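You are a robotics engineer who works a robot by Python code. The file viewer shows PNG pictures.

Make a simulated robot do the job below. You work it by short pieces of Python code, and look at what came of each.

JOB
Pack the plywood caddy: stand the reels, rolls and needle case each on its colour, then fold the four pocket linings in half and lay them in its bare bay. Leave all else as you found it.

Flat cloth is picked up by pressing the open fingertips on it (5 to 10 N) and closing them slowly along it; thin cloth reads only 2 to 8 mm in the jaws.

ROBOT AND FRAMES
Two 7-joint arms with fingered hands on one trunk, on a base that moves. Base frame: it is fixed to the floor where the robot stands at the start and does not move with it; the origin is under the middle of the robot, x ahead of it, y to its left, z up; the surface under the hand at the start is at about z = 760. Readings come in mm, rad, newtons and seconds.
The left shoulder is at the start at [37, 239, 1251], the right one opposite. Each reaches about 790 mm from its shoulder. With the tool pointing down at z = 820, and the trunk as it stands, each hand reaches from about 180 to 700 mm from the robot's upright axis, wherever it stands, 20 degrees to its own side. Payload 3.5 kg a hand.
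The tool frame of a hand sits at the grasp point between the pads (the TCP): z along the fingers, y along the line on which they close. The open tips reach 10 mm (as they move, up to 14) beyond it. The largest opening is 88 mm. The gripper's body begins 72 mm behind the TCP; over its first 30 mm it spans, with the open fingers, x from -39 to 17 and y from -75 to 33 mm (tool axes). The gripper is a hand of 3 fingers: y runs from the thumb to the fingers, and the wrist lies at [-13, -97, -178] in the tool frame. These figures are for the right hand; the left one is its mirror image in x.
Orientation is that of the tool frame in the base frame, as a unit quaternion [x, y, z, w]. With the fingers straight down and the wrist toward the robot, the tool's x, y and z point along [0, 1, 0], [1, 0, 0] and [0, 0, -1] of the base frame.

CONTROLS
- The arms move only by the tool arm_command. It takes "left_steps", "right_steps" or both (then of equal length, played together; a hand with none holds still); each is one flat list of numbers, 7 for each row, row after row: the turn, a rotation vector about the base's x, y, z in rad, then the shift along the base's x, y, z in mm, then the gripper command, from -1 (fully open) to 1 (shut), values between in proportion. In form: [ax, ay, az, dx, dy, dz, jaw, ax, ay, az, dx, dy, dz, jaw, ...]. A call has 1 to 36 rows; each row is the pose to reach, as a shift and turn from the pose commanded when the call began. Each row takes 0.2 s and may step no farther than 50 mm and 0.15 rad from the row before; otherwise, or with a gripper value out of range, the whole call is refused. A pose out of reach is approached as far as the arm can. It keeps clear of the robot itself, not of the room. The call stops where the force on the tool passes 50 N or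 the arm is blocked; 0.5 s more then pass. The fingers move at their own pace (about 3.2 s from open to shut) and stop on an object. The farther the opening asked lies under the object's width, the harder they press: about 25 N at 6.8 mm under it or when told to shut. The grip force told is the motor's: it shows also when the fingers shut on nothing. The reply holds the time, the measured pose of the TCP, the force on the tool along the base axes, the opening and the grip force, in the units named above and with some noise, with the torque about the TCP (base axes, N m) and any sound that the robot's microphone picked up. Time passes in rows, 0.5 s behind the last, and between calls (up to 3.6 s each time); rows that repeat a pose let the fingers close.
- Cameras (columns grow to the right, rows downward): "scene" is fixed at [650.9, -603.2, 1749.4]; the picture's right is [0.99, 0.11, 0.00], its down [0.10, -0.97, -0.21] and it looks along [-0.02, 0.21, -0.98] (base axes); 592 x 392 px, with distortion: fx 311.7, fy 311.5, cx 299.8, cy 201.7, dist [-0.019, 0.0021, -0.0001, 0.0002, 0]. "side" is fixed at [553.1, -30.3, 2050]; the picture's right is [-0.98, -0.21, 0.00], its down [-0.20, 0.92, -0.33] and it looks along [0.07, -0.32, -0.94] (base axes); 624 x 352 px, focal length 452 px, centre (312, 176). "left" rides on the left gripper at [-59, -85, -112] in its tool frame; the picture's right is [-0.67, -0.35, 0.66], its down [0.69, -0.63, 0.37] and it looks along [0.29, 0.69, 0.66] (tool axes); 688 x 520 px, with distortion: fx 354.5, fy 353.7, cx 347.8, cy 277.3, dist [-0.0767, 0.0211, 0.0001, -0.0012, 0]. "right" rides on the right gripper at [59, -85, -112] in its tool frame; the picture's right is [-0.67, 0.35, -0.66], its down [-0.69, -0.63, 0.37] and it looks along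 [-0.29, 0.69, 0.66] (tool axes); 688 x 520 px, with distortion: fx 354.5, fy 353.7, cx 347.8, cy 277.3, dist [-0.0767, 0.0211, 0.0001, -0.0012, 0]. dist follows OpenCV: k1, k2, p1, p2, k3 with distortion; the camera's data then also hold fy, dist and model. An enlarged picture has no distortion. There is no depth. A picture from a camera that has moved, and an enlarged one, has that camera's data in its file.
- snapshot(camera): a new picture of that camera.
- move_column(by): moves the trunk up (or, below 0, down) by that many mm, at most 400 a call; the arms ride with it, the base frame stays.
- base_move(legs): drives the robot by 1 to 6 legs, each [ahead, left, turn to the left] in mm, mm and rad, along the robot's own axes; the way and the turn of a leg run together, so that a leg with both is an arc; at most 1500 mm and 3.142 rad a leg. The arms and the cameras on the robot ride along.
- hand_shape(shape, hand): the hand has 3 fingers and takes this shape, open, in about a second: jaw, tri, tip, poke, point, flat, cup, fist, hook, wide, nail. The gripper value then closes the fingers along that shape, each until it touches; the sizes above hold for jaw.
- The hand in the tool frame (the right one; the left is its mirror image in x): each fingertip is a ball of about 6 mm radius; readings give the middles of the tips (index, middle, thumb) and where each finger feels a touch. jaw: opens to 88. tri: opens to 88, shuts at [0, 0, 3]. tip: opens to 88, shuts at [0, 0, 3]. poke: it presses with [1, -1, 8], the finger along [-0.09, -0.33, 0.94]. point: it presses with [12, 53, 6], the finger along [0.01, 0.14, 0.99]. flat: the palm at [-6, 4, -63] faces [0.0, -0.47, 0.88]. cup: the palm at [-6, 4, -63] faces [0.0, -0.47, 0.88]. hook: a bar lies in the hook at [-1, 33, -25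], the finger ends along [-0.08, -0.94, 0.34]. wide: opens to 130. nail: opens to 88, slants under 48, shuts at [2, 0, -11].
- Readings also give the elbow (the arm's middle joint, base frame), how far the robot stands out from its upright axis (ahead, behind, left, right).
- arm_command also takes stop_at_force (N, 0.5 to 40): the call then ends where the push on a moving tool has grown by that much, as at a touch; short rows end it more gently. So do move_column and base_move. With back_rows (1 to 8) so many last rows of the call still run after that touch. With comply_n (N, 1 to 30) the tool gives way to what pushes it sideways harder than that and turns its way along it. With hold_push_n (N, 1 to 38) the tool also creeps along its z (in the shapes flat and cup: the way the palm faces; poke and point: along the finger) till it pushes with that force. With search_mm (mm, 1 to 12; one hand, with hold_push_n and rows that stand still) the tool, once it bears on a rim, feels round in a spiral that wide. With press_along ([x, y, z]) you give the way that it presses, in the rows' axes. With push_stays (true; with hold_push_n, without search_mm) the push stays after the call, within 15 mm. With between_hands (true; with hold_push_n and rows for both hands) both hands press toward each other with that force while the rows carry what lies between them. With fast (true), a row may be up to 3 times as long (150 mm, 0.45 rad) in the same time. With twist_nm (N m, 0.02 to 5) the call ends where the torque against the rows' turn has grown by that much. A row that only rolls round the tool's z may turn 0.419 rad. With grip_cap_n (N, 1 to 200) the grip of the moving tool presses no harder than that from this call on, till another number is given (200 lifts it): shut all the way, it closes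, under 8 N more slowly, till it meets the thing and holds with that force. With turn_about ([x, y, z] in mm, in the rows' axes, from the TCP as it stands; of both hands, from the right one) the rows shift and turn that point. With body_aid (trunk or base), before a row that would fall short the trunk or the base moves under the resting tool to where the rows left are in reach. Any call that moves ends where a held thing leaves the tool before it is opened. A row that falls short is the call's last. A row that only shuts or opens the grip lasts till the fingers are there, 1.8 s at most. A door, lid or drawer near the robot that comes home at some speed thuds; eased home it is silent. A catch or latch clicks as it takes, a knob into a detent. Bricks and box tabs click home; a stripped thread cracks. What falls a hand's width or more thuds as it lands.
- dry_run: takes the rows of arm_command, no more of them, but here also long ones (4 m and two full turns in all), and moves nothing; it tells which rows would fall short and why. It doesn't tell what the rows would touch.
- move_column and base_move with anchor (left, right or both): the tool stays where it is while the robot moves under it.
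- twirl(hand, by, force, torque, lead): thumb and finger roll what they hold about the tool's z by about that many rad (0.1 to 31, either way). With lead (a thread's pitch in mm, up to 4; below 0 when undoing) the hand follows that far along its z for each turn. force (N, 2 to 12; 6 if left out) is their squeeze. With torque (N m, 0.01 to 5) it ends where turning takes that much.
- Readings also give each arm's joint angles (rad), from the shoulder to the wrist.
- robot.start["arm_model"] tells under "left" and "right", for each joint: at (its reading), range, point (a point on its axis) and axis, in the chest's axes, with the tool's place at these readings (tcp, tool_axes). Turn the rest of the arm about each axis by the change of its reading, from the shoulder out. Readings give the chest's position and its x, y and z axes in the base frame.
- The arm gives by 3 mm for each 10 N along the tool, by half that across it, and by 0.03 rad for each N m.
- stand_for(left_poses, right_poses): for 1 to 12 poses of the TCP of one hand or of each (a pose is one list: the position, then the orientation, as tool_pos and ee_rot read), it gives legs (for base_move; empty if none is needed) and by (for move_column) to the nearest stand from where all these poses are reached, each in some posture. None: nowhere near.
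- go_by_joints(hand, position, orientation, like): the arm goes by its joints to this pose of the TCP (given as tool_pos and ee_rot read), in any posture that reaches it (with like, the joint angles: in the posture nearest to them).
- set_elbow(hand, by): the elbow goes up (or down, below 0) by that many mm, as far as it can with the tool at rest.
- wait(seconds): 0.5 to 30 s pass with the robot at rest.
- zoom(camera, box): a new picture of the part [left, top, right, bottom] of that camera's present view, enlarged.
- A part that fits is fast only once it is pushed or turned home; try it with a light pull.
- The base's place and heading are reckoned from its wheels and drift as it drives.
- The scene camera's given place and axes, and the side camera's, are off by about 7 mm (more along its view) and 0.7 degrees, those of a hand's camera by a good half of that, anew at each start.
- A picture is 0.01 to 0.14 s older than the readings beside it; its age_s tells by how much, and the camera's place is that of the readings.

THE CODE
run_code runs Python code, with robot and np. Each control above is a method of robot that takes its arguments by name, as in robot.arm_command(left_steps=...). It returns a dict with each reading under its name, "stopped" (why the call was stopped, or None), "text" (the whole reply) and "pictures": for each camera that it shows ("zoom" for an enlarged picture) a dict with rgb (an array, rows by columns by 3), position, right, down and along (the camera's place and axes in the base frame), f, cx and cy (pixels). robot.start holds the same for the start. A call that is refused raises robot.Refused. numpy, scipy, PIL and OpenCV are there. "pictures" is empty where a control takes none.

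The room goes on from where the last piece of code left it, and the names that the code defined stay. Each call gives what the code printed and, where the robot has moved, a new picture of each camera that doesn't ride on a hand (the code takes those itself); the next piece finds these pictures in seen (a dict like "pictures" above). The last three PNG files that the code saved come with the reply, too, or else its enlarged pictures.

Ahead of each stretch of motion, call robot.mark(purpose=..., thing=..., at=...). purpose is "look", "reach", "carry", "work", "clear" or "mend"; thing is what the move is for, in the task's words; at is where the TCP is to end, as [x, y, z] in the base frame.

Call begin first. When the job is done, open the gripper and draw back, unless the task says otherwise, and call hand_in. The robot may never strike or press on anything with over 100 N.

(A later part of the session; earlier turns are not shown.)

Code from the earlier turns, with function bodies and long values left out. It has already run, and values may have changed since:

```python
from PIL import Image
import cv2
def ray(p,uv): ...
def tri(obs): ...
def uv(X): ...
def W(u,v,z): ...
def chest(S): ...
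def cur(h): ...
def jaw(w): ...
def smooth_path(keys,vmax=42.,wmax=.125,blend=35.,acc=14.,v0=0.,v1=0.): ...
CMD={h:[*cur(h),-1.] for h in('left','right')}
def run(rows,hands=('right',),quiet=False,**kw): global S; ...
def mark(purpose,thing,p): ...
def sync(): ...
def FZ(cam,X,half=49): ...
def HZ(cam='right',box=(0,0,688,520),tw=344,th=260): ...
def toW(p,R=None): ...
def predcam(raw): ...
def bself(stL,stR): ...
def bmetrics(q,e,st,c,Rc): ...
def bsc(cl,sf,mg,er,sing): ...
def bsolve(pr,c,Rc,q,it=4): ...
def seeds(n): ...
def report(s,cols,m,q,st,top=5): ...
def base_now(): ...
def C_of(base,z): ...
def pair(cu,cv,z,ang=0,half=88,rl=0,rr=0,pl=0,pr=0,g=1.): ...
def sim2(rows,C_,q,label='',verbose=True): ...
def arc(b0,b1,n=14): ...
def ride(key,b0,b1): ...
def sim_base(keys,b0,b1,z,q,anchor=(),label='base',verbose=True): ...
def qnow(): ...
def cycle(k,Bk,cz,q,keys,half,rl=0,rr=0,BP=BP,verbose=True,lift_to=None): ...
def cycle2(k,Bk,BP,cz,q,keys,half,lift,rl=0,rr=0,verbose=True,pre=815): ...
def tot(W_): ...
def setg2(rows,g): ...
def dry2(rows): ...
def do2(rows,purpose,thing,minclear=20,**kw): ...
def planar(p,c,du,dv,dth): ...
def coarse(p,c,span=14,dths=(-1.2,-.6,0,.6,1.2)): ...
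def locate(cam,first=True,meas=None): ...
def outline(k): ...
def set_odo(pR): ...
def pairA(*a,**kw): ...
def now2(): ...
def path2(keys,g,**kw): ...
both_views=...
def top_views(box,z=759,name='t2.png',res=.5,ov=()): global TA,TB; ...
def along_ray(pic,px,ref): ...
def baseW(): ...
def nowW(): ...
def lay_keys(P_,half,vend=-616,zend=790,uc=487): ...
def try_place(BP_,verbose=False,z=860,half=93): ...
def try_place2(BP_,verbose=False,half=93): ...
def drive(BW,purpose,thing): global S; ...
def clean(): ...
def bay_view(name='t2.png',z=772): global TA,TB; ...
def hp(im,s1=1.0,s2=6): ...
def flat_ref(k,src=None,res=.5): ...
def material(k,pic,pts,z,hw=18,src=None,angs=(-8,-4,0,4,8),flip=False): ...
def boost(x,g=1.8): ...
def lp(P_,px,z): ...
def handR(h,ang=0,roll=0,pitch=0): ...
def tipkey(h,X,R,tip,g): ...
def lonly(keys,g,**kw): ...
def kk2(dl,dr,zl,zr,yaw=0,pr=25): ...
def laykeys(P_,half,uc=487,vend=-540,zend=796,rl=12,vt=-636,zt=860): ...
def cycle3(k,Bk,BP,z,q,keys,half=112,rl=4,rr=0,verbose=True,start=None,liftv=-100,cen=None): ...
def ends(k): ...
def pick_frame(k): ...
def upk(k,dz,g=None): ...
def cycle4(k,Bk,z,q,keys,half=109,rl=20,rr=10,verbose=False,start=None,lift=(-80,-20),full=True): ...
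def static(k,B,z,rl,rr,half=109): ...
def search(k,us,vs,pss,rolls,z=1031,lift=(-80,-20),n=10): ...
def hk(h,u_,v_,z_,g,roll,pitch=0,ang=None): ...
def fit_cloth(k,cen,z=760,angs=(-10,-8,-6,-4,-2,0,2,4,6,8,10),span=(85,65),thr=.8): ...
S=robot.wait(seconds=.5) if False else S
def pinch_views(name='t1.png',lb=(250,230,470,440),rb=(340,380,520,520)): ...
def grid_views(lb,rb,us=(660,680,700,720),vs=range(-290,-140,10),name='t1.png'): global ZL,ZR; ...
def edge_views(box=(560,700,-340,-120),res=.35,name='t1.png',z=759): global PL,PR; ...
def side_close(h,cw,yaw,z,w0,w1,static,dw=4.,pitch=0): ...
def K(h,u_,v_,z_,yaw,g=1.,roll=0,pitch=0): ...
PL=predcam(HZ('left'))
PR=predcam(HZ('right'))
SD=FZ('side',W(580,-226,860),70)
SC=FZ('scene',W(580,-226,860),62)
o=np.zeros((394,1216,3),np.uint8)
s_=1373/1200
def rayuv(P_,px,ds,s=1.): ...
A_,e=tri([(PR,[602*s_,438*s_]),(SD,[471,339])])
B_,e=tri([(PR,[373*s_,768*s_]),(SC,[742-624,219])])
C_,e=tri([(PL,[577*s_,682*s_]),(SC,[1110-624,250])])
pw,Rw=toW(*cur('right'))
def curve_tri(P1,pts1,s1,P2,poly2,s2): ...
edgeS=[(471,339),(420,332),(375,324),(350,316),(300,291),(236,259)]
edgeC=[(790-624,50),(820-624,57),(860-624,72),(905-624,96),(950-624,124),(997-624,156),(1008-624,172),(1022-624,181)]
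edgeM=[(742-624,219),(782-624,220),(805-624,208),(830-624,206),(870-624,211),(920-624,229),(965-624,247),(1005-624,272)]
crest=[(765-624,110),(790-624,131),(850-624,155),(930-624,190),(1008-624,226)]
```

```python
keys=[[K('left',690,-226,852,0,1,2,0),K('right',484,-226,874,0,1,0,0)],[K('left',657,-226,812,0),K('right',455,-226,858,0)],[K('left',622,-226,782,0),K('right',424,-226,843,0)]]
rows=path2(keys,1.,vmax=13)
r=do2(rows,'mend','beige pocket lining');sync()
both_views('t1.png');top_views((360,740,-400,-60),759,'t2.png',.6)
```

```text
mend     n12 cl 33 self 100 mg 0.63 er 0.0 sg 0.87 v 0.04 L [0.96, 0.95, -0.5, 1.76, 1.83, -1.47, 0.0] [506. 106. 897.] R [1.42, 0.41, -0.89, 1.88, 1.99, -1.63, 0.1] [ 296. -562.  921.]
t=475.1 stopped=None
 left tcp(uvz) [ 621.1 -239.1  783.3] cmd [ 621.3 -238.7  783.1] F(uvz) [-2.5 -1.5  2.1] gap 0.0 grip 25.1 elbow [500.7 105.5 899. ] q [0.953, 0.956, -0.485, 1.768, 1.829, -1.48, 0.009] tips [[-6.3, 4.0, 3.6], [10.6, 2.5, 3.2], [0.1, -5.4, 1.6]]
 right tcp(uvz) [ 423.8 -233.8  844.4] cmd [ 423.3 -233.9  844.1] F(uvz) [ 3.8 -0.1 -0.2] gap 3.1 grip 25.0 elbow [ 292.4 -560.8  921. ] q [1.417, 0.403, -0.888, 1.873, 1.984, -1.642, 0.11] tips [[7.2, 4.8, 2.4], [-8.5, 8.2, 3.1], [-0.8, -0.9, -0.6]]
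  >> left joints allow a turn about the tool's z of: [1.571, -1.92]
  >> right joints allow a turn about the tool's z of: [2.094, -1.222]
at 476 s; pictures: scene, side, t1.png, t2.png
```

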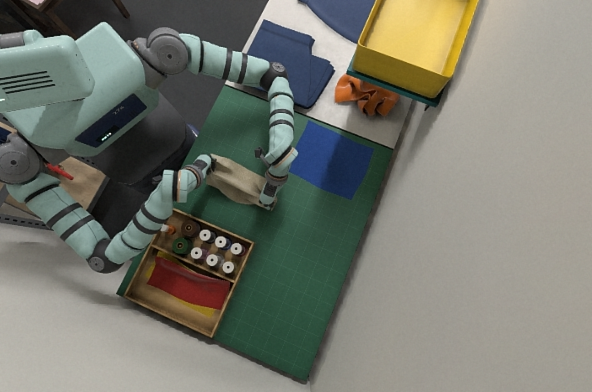

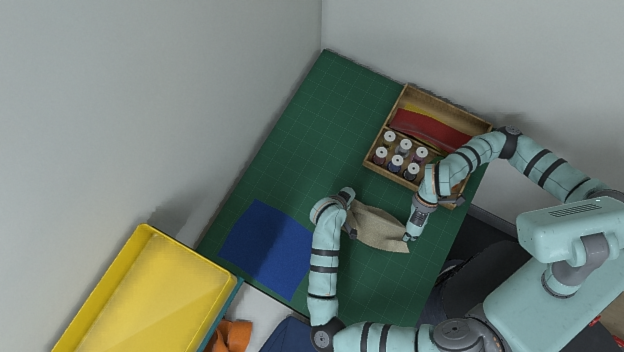

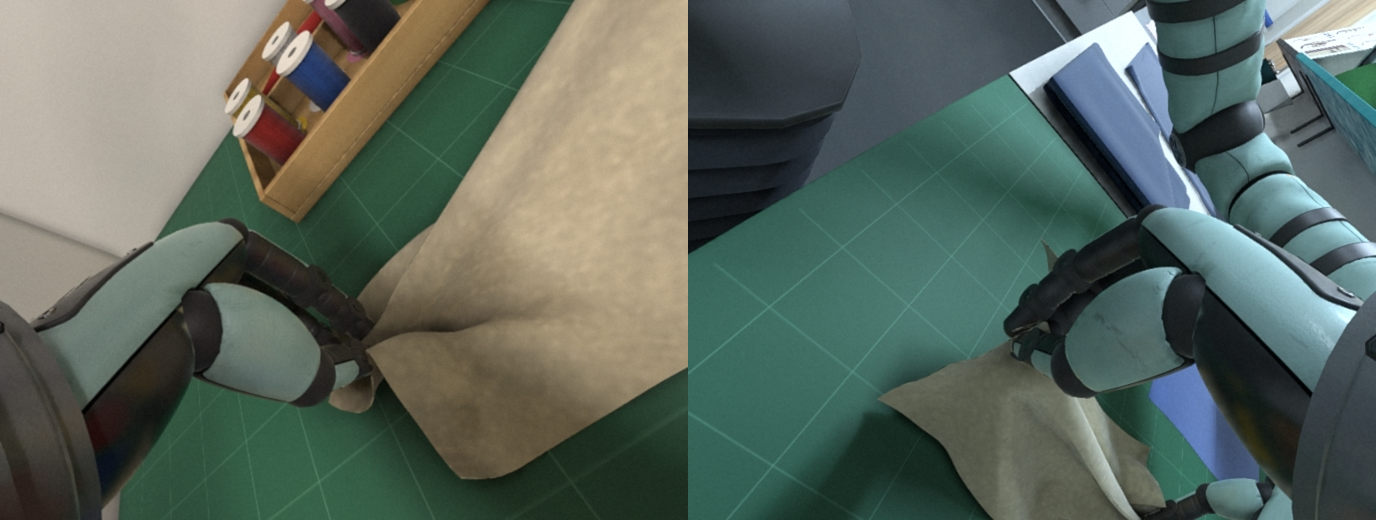

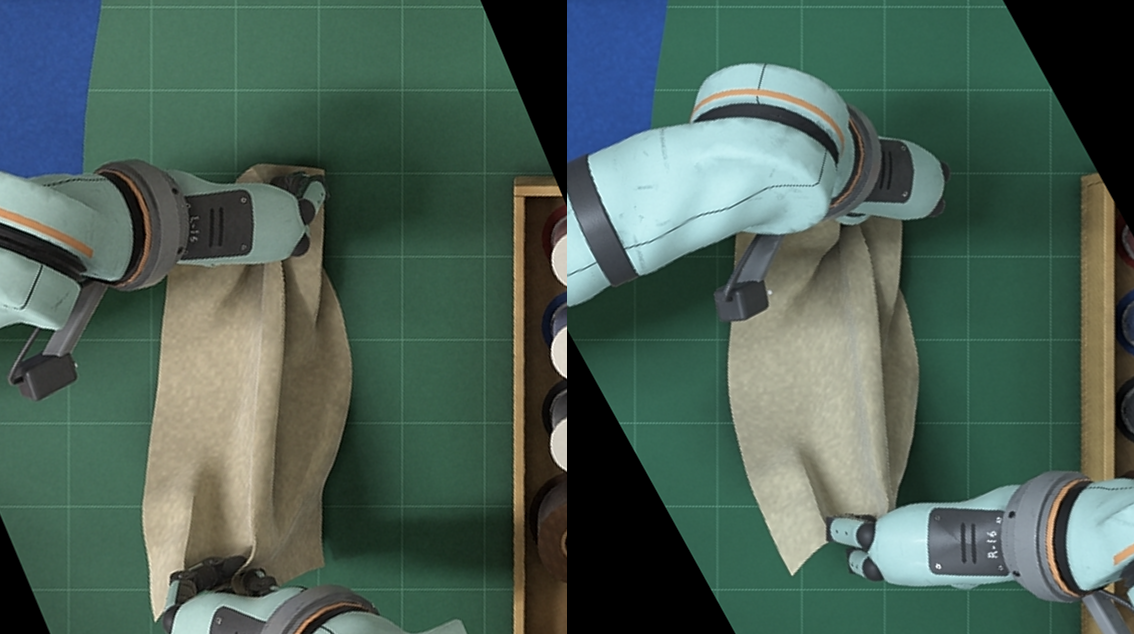

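```python
kR=tuple(CMD['right'])
k1=K('left',621,-226,783,0,jaw(30));k2=K('left',619,-226,800,0,jaw(44));k3=K('left',606,-226,812,0,jaw(44))
rows=[[upk(k1,0,jaw(14)),kR],[upk(k1,0,jaw(22)),kR],[k1,kR]]
rows+=smooth_path([[k1,kR],[k2,K('right',418,-226,843,0)],[k3,K('right',392,-226,846,0)]],vmax=9)
r=do2(rows,'mend','beige pocket lining');sync()
both_views('t1.png');top_views((340,720,-400,-60),759,'t2.png',.6)
```

```text
mend     n 9 cl 32 self 98 mg 0.50 er 0.0 sg 0.87 v 0.03 L [0.99, 1.0, -0.49, 1.84, 1.88, -1.51, 0.1] [510. 112. 912.] R [1.39, 0.45, -0.9, 2.01, 1.96, -1.63, 0.2] [ 288. -572.  918.]
t=478.6 stopped=None
 left tcp(uvz) [ 605.5 -238.9  812.3] cmd [ 605.3 -238.3  813.1] F(uvz) [0.1 0.8 0.2] gap 43.0 grip 0.0 elbow [506.  112.2 916. ] q [0.988, 1.007, -0.485, 1.847, 1.883, -1.503, 0.101] tips [[-5.3, 28.4, 3.5], [9.2, 28.9, 2.6], [0.6, -27.4, 2.3]]
 right tcp(uvz) [ 391.  -233.5  847. ] cmd [ 391.4 -233.1  847.1] F(uvz) [ 2.3  1.1 -0.1] gap 2.8 grip 25.1 elbow [ 286.4 -572.   922. ] q [1.41, 0.447, -0.909, 2.012, 1.962, -1.627, 0.209] tips [[5.9, 5.7, 1.5], [-8.5, 8.2, 3.1], [-0.8, -0.9, -0.6]]
  >> left joints allow a turn about the tool's z of: [1.396, -1.92]
  >> right joints allow a turn about the tool's z of: [1.92, -1.222]
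at 479 s; pictures: scene, side, t1.png, t2.png
```

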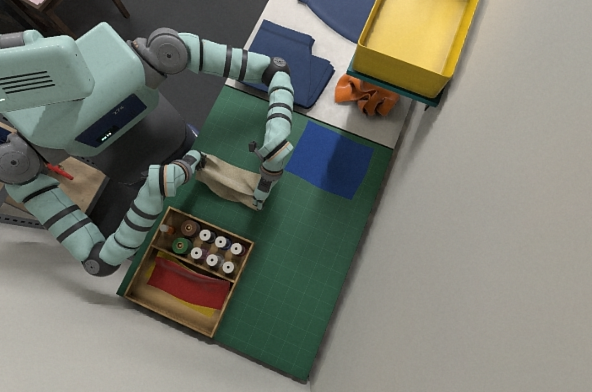

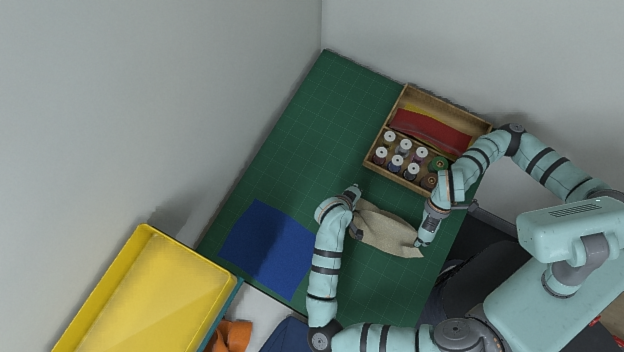

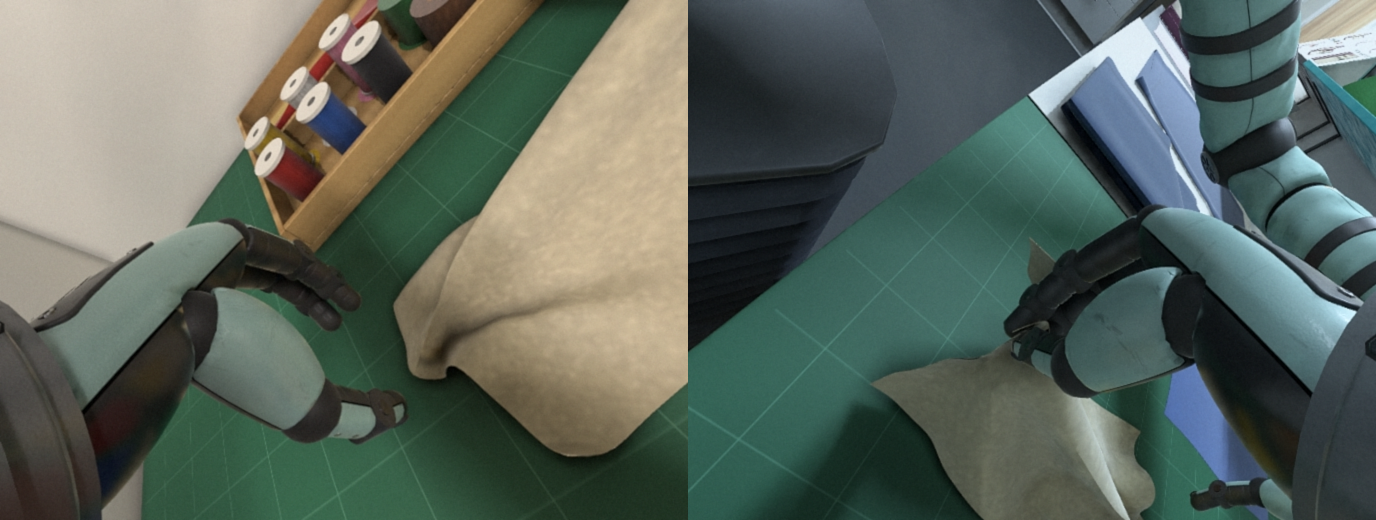

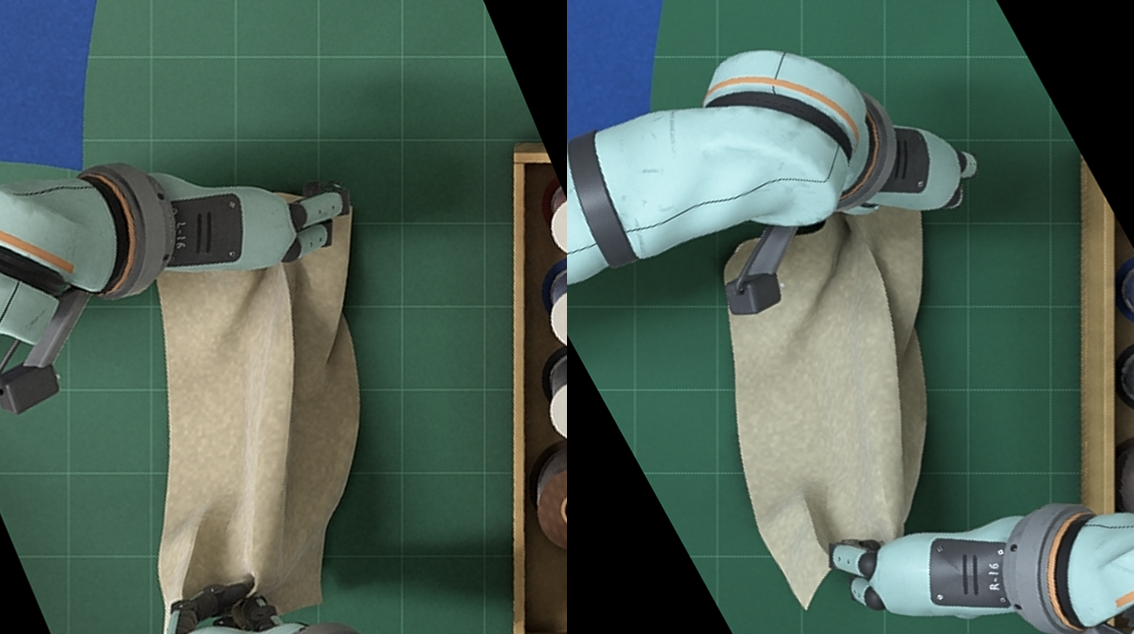

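```python
edge_views((480,640,-300,-120),res=.3,name='t0.png',z=770)
Image.fromarray(cv2.resize(PL['rgb'][300:1034,620:1373],(1000,975))).save('t1.png')
angs=tuple(range(-40,41,5))
for z_ in (772,):
  for x in material('beige',PL,[(u_,v_) for u_ in (520,540,555) for v_ in (-172,-185,-200,-215)],z_,hw=12,angs=angs): 
    if x[2]>.7: print(z_,x)
top_views((480,640,-300,-120),770,'t2.png',.3)
```

```text
772 (520, -172, 0.99, -70.0, 91.5, -40.0)
772 (520, -185, 0.85, -108.5, -79.5, 40.0)
772 (520, -215, 0.74, 48.5, 26.0, -10.0)
772 (540, -172, 0.76, 83.0, 77.0, -5.0)
772 (540, -185, 0.85, 82.0, 62.5, -5.0)
772 (540, -200, 0.81, -2.5, -104.0, 25.0)
772 (555, -185, 0.72, 98.5, 61.5, -5.0)
772 (555, -215, 0.79, 49.0, 93.0, 25.0)
at 479 s; pictures: t0.png, t1.png, t2.png
```

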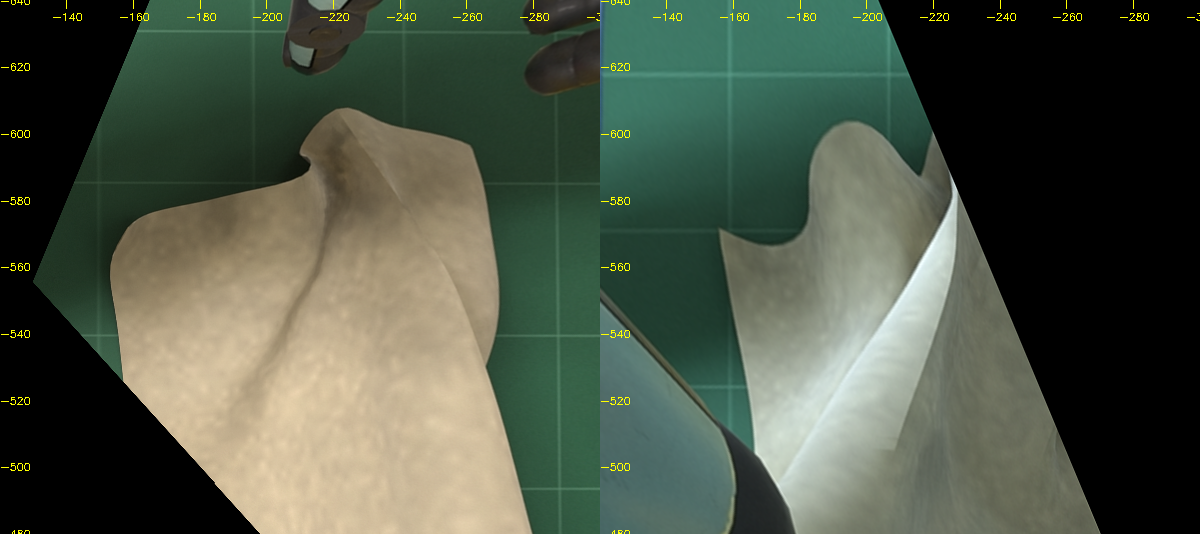

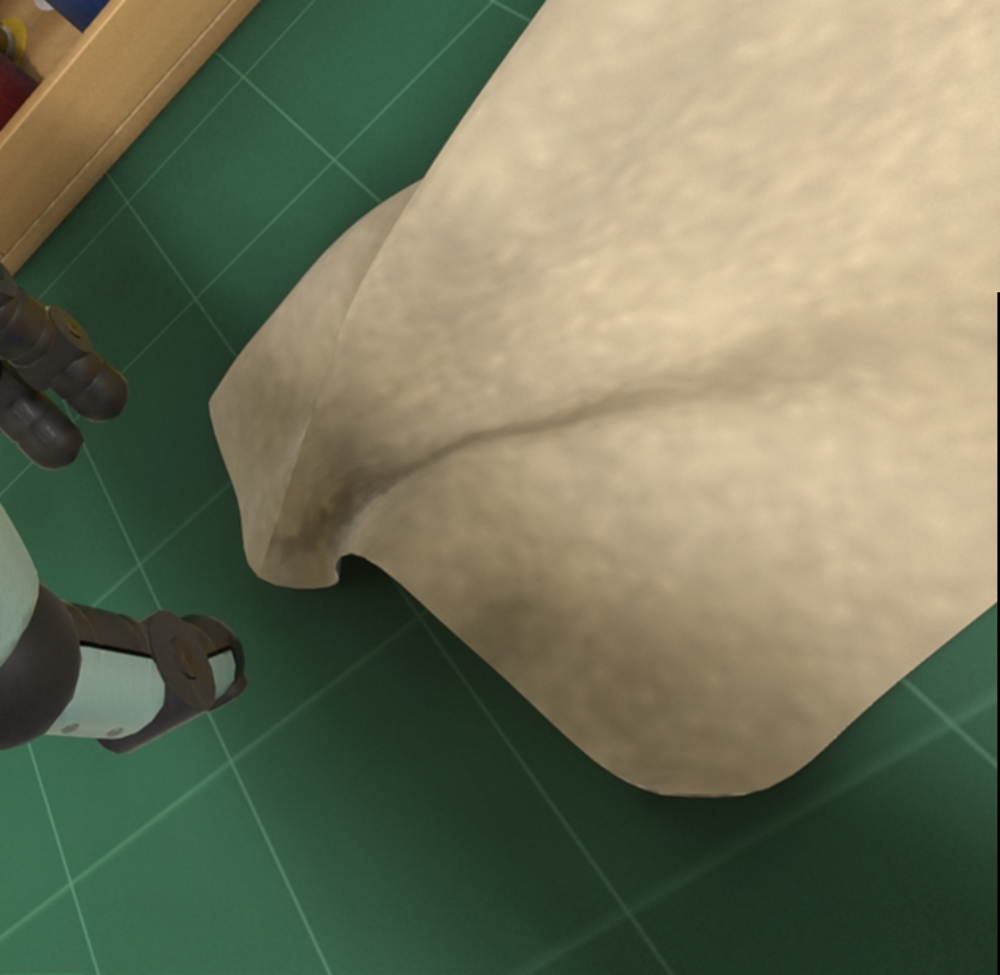

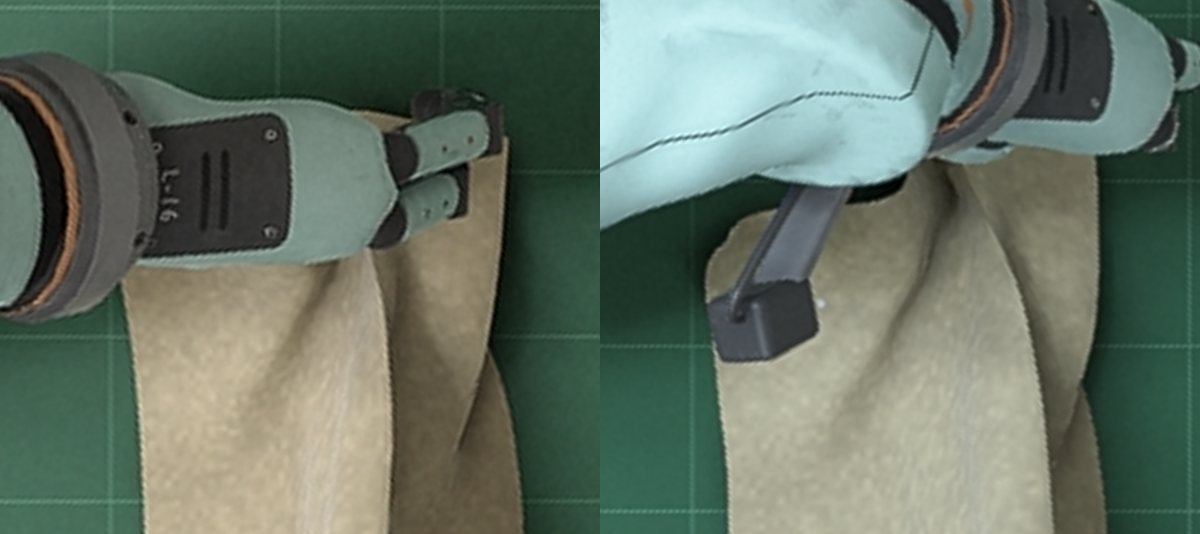

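```python
g=jaw(22);tipF=(2,17,3)
def tk(u_,v_,z_,yaw=0,pitch=-6,g=g,tip=tipF): return tipkey('left',(u_,v_,z_),handR('left',yaw,0,pitch),tip,g)
print(uv(handR('left',0,0,-6)@np.array([0,17,0])))
kR=tuple(CMD['right'])
rows=smooth_path([now2(),[tk(570,-190,812),kR],[tk(553,-168,792),kR],[tk(552,-170,768),kR]],vmax=14)
q,w=sim2(rows,chest(S),qnow(),'reach')
kR2=K('right',404,-196,843,0)
rows2=smooth_path([rows[-1],[tk(578,-112,768),kR2]],vmax=9)
q,w=sim2(rows2,chest(S),q,'sweep')
```

```text
[  0.  -16.9  -1.8]
reach    n10 cl 51 self 105 mg 0.40 er 0.0 sg 0.66 v 0.05 L [0.73, 1.18, -0.43, 2.11, 1.83, -1.45, 0.14] [472. 181. 918.] R [1.4, 0.45, -0.91, 2.01, 1.96, -1.63, 0.2] [ 289. -572.  920.]
sweep    n 8 cl 56 self 112 mg 0.41 er 0.0 sg 0.58 v 0.03 L [0.57, 1.29, -0.28, 2.04, 1.96, -1.41, -0.09] [448. 217. 938.] R [1.43, 0.35, -0.93, 1.92, 1.92, -1.61, 0.2] [ 303. -545.  919.]
at 479 s; pictures: none, as the robot has not moved
```

```python
r=do2(rows,'mend','beige pocket lining')
k=now2()
rows2=[k]*3+smooth_path([k,[tk(578,-112,768),kR2]],vmax=9)
# left presses; the right only follows, so it goes first in its own short call
mark('mend','beige pocket lining',rows2[-1][0][0])
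rr=smooth_path([[k[1]],[K('right',400,-210,843,0)]],vmax=9);r=run(rr,('right',),quiet=True)
r=run([[r_[0]] for r_ in rows2],('left',),hold_push_n=6,press_along=[0,0,-1])
both_views('t1.png');top_views((340,720,-360,-20),759,'t2.png',.6)
```

```text
mend     n10 cl 51 self 105 mg 0.40 er 0.0 sg 0.66 v 0.05 L [0.73, 1.18, -0.43, 2.11, 1.83, -1.45, 0.14] [472. 181. 918.] R [1.4, 0.45, -0.91, 2.01, 1.96, -1.63, 0.2] [ 289. -572.  920.]
t=481.3 stopped=None
 left tcp(uvz) [ 551.  -164.1  773.5] cmd [ 551.1 -164.4  773.8] F(uvz) [-1.4 -0.2  1.4] gap 21.0 grip 0.1 elbow [466.5 181.9 921. ] q [0.723, 1.18, -0.421, 2.114, 1.84, -1.457, 0.134] tips [[-4.8, 16.3, 3.3], [8.9, 17.0, 2.5], [0.1, -17.2, 2.7]]
 right tcp(uvz) [ 390.8 -233.7  847.5] cmd [ 391.  -233.5  847. ] F(uvz) [ 2.4  0.8 -0.2] gap 2.8 grip 25.2 elbow [ 286.4 -572.   923. ] q [1.408, 0.447, -0.909, 2.012, 1.963, -1.627, 0.208] tips [[5.9, 5.7, 1.5], [-8.5, 8.2, 3.1], [-0.8, -0.9, -0.6]]
  >> left joints allow a turn about the tool's z of: [4.363, -1.745]
  >> right joints allow a turn about the tool's z of: [1.92, -1.222]
t=485.1 stopped=None
 left tcp(uvz) [ 577.7 -108.2  771.2] cmd [ 577.7 -108.2  771.2] F(uvz) [-1.2 -4.4  4. ] gap 21.3 grip 0.1 elbow [442.3 217.4 940. ] q [0.559, 1.293, -0.278, 2.033, 1.967, -1.398, -0.108] tips [[-4.8, 13.0, 1.5], [8.9, 17.0, 2.5], [0.1, -17.2, 2.7]]
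  >> left joints allow a turn about the tool's z of: [4.189, -1.92]
at 486 s; pictures: scene, side, t1.png, t2.png
```

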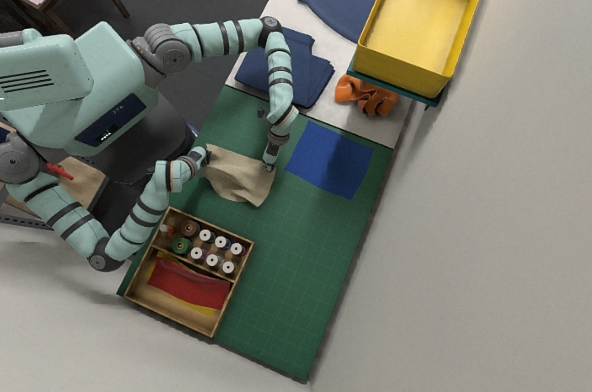

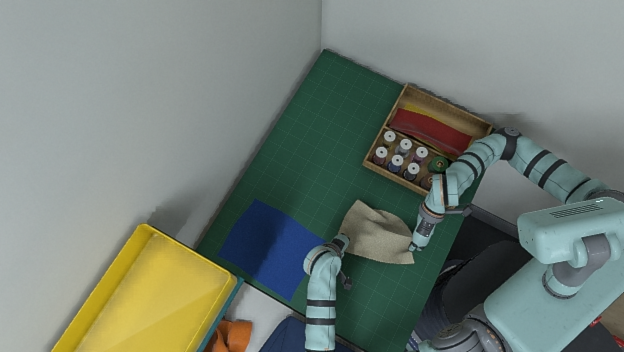

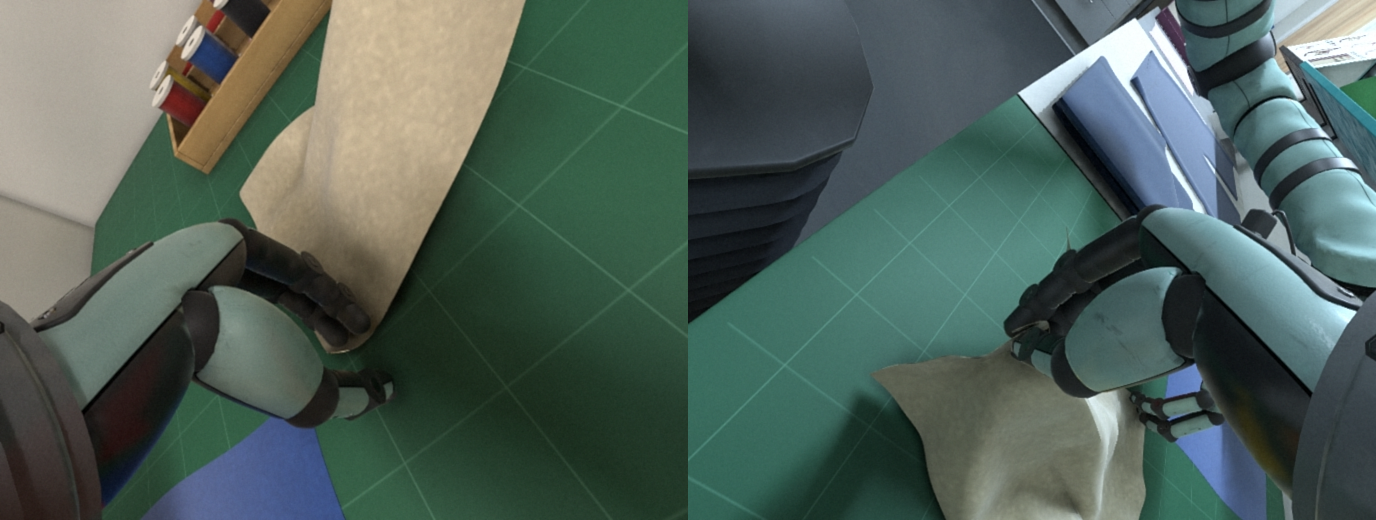

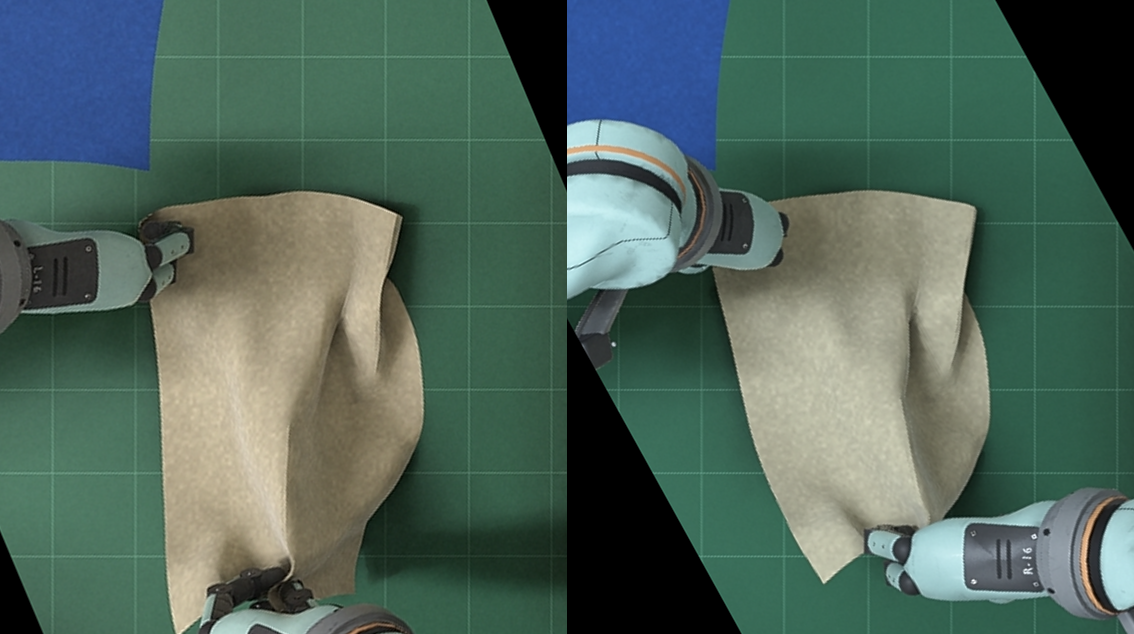

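```python
PS=FZ('scene',W(560,-190,759),70);PD=FZ('side',W(560,-190,759),80)
for nm,P_ in (('scene',PS),('side',PD)):
  for x in material('beige',P_,[(u_,v_) for u_ in (560,580) for v_ in (-160,-175,-190,-205,-220)],762,hw=14,angs=(-12,-8,-4,0,4,8,12)): 
    if x[2]>.7: print(nm,x)
top_views((500,640,-290,-90),762,'t2.png',.33)
```

```text
scene (560, -160, 0.81, 85.5, 38.5, 4.0)
scene (560, -175, 0.8, 85.5, 23.5, 4.0)
scene (560, -190, 0.85, 85.0, 8.0, 0.0)
scene (560, -205, 0.82, 84.5, -8.0, 4.0)
scene (560, -220, 0.74, 84.0, -24.0, 4.0)
scene (580, -160, 0.85, 105.5, 40.0, 4.0)
scene (580, -175, 0.75, 106.0, 24.5, 0.0)
scene (580, -190, 0.85, 105.5, 8.5, 0.0)
scene (580, -205, 0.83, 105.0, -7.5, 0.0)
scene (580, -220, 0.84, 105.5, -23.0, -4.0)
side (560, -190, 0.77, 85.0, 7.5, -4.0)
side (560, -205, 0.72, 84.5, -8.5, 0.0)
side (580, -160, 0.79, 41.5, 86.0, 0.0)
side (580, -175, 0.82, 106.0, 24.0, 4.0)
side (580, -190, 0.85, 105.5, 8.0, 4.0)
side (580, -205, 0.91, 105.0, -8.0, 0.0)
side (580, -220, 0.91, 105.0, -23.0, 0.0)
at 486 s; pictures: t2.png
```

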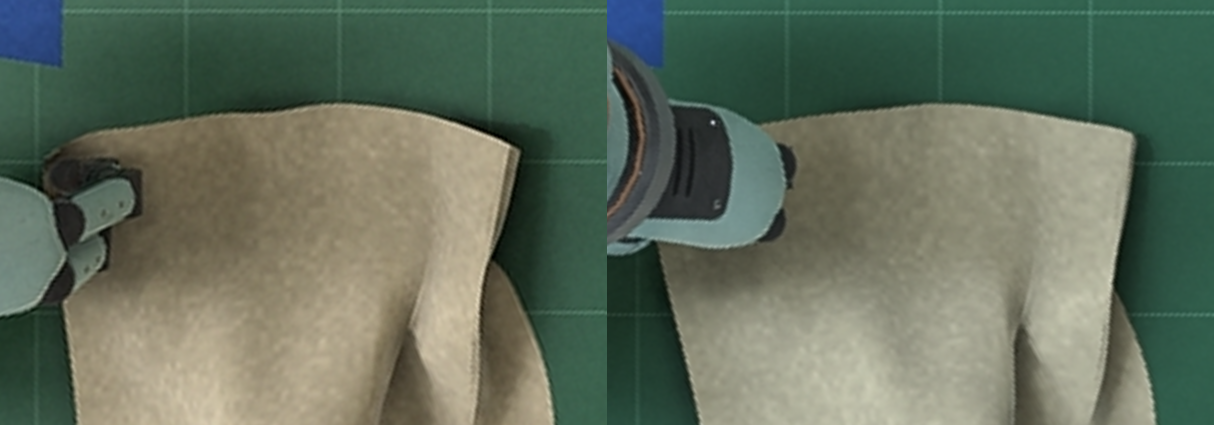

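```python
k=tuple(CMD['left']);kR=tuple(CMD['right'])
r=run([[upk(k,8)],[upk(k,16)]],('left',),quiet=True);sync();mark('reach','beige pocket lining',K('left',583,-197,771,0)[0])
rows=smooth_path([now2(),[K('left',580,-130,796,0,jaw(30),0,-2),kR],[K('left',583,-190,792,0,jaw(38),0,2),kR],[K('left',583,-197,776,0,jaw(38),0,2),kR]],vmax=18)
r=do2(rows,'reach','beige pocket lining')
edge_views((500,640,-290,-90),res=.33,name='t0.png',z=761)
for x in material('beige',PL,[(u_,v_) for u_ in (545,555) for v_ in (-160,-175,-190,-205,-220)],762,hw=12,angs=(-12,-8,-4,0,4,8,12)): 
    if x[2]>.7: print(x)
top_views((500,640,-290,-90),762,'t2.png',.33)
```

```text
reach    n 8 cl 31 self 100 mg 0.48 er 0.0 sg 0.57 v 0.04 L [0.8, 1.05, -0.44, 1.95, 1.81, -1.38, 0.01] [481. 151. 896.] R [1.41, 0.4, -0.92, 1.96, 1.94, -1.61, 0.19] [ 296. -557.  919.]
t=488.8 stopped=None
 left tcp(uvz) [ 582.7 -208.7  776.4] cmd [ 583.  -208.8  777.1] F(uvz) [0.5 0.5 1.4] gap 37.4 grip 0.1 elbow [476.6 151.5 897. ] q [0.785, 1.056, -0.419, 1.963, 1.819, -1.384, 0.014] tips [[-5.0, 23.8, 3.8], [9.6, 25.4, 2.7], [0.3, -26.1, 2.6]]
 right tcp(uvz) [ 399.7 -217.4  843.6] cmd [ 399.7 -217.3  844.1] F(uvz) [ 0.7 -0.5 -0.1] gap 2.8 grip 24.9 elbow [ 294.7 -558.1  921. ] q [1.426, 0.394, -0.927, 1.953, 1.943, -1.614, 0.199] tips [[5.9, 5.7, 1.5], [-8.5, 8.2, 3.1], [-0.8, -0.9, -0.6]]
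  >> left joints allow a turn about the tool's z of: [4.189, -1.745]
  >> right joints allow a turn about the tool's z of: [1.92, -1.222]
at 489 s; pictures: scene, side, t0.png, t2.png
```

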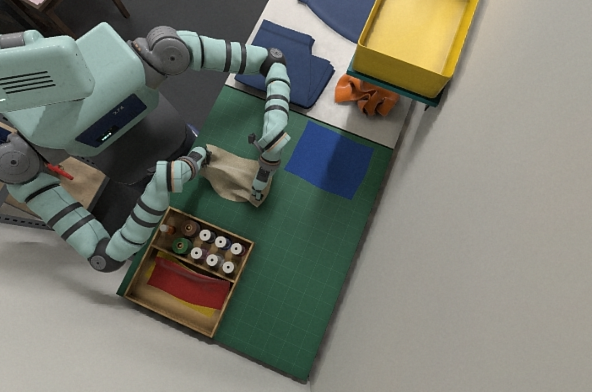

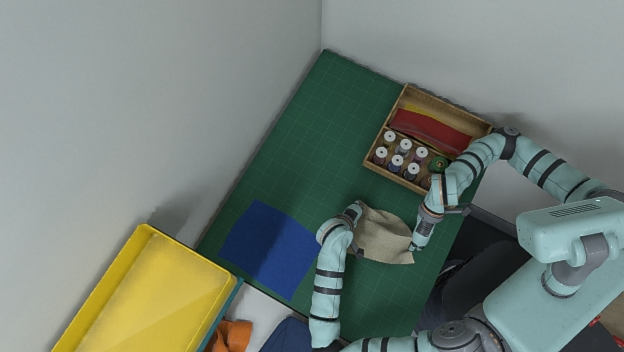

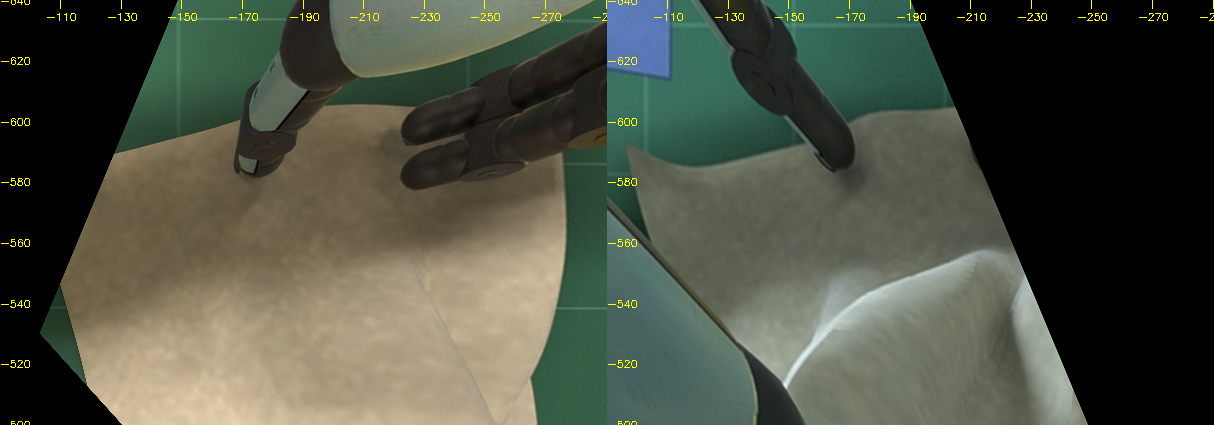

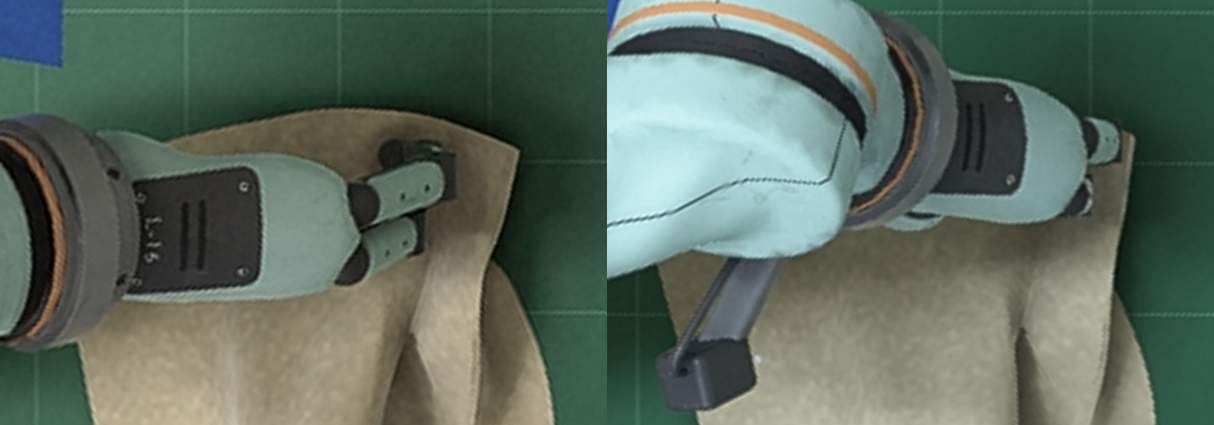

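```python
c0=(580.5,-197);yw=6
kB=K('left',*c0,770.5,yw,jaw(38),0,2)
mark('work','beige pocket lining',kB[0])
r=run([[upk(kB,1)],[kB]],('left',),quiet=True)
rows=[[kB]]*3+side_close('left',c0,yw,770.5,38,16,-1,pitch=2)
rows+=[rows[-1]]
r=run(rows,('left',),hold_push_n=9)
print(uv(toW(cur('left')[0])))
edge_views((500,640,-290,-90),res=.33,name='t0.png',z=761)
grid_views((270,230,500,440),(380,400,520,520),us=(560,580,600),vs=range(-250,-140,10));top_views((500,640,-290,-90),762,'t2.png',.33)
```

```text
t=492.2 stopped=None
 left tcp(uvz) [ 581.5 -220.9  770.3] cmd [ 581.5 -220.9  770.3] F(uvz) [ 0.6 -1.9 13.9] gap 13.3 grip 0.0 elbow [477.3 145.4 891. ] q [0.791, 1.03, -0.45, 1.983, 1.695, -1.346, 0.147] tips [[-5.2, 15.0, 4.4], [8.9, 14.3, 3.9], [-0.1, -11.9, 2.4]]
  >> left joints allow a turn about the tool's z of: [4.363, -1.571]
[ 581.8 -209.1  769.2]
at 492 s; pictures: scene, side, t0.png, t1.png, t2.png
```

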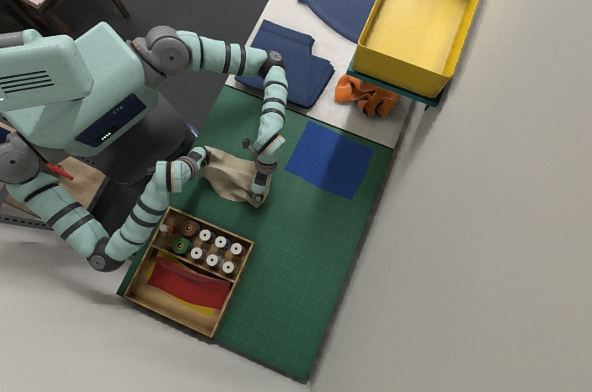

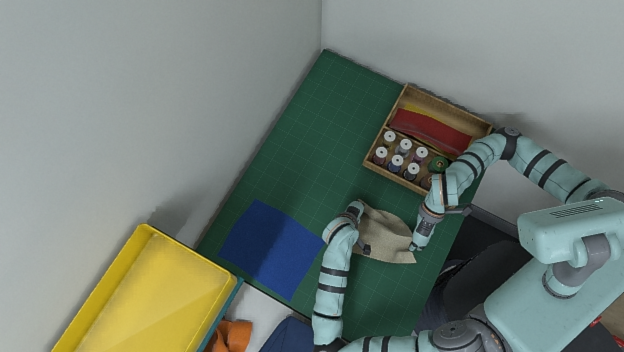

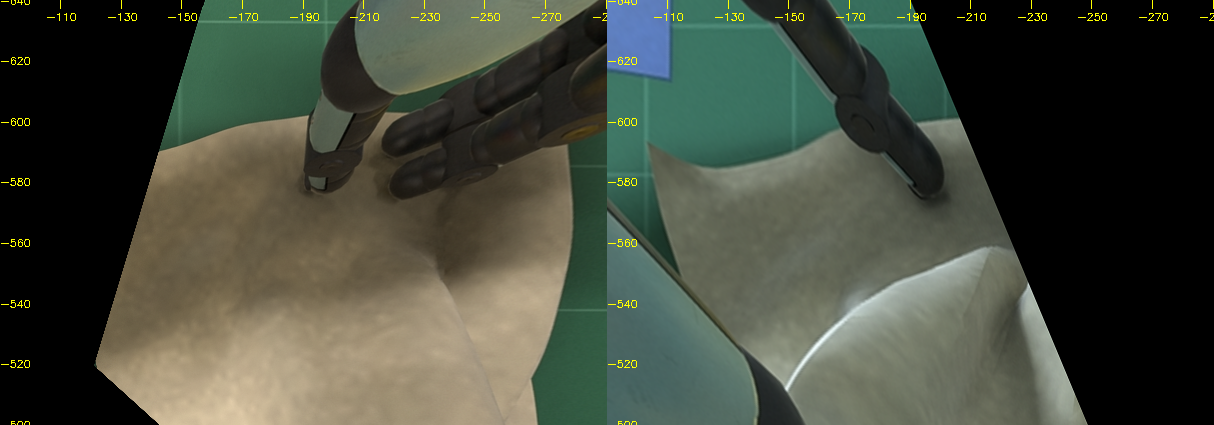

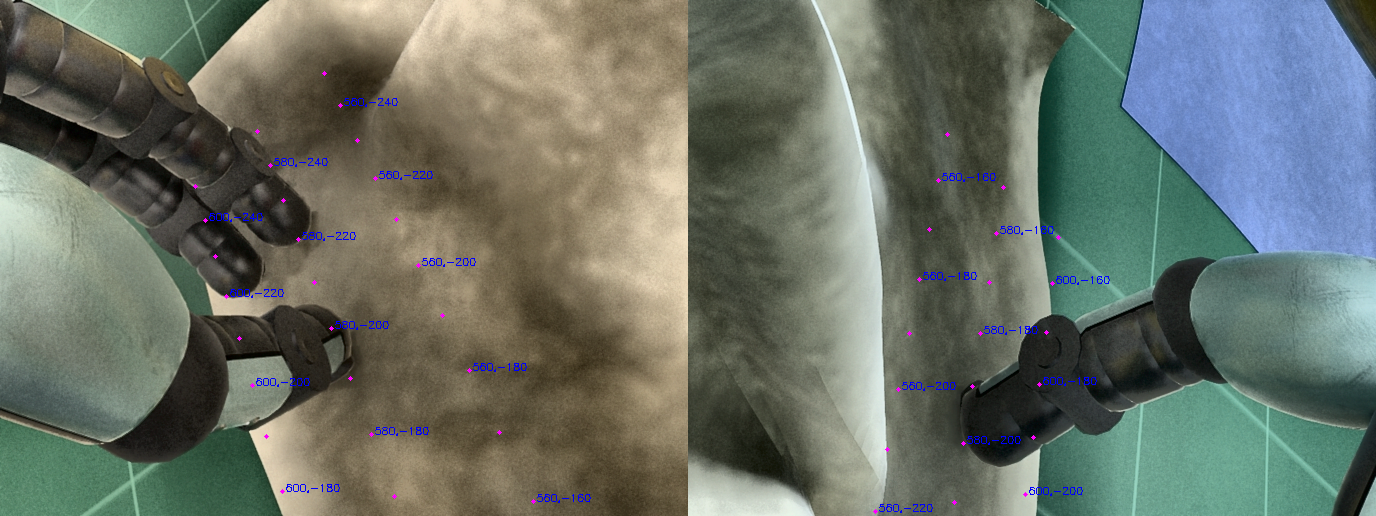

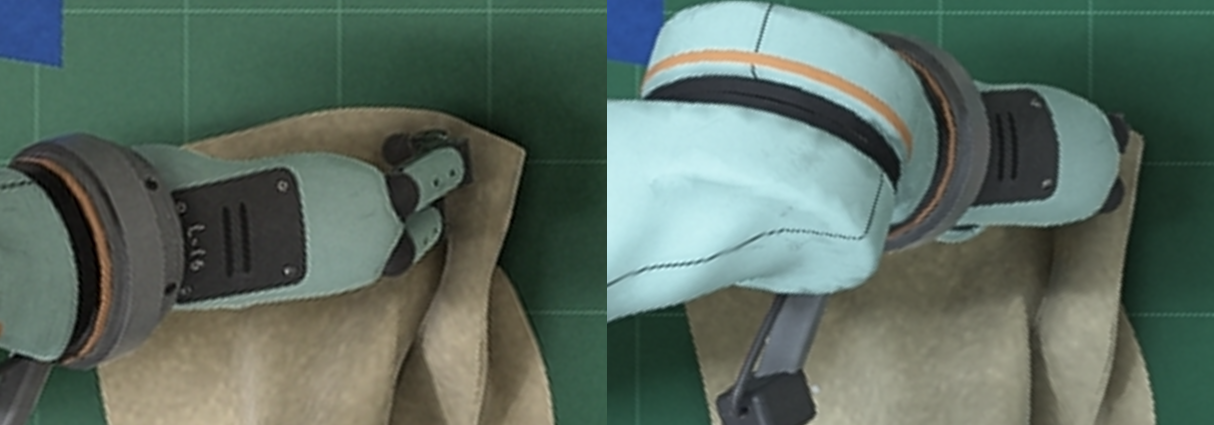

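```python
k=tuple(CMD['left'])
mark('mend','beige pocket lining',K('left',580.5,-201,770,6)[0])
r=run([[upk(k,9,jaw(16))],[upk(k,12,jaw(24))]],('left',),quiet=True);sync();print(uv(toW(cur('left')[0])))
c0=(580.5,-200);yw=6;pt=-1.5
kB=K('left',*c0,770.5,yw,jaw(42),0,pt)
r=run([[upk(kB,5)]]*3+[[upk(kB,1)],[kB]],('left',),quiet=True)
rows=[[kB]]*3+side_close('left',c0,yw,770.5,42,18,+1,pitch=pt)
rows+=[rows[-1]]
mark('work','beige pocket lining',rows[-1][0][0])
r=run(rows,('left',),hold_push_n=9)
print(uv(toW(cur('left')[0])))
edge_views((500,640,-290,-90),res=.33,name='t0.png',z=761)
grid_views((270,230,500,440),(380,400,520,520),us=(560,580,600),vs=range(-250,-140,10));top_views((500,640,-290,-90),762,'t2.png',.33)
```

```text
[ 581.1 -208.4  775.4]
t=497.2 stopped=stopped in row 10 (left hand): the held thing left the tool; the commanded pose is now the measured one
 left tcp(uvz) [ 579.6 -202.7  771.1] cmd [ 579.6 -202.7  771.1] F(uvz) [ 0.1 -3.4  5.2] gap 17.1 grip 0.1 elbow [476.1 156.5 903. ] q [0.785, 1.089, -0.456, 2.014, 1.723, -1.367, 0.175] tips [[-4.7, 16.7, 4.5], [10.1, 16.3, 4.7], [0.2, -16.4, 1.4]]
  >> left joints allow a turn about the tool's z of: [4.363, -1.745]
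  >> stopped in row 10 (left hand): the held thing left the tool; the commanded pose is now the measured one
[ 579.4 -191.   770. ]
at 497 s; pictures: scene, side, t0.png, t1.png, t2.png
```

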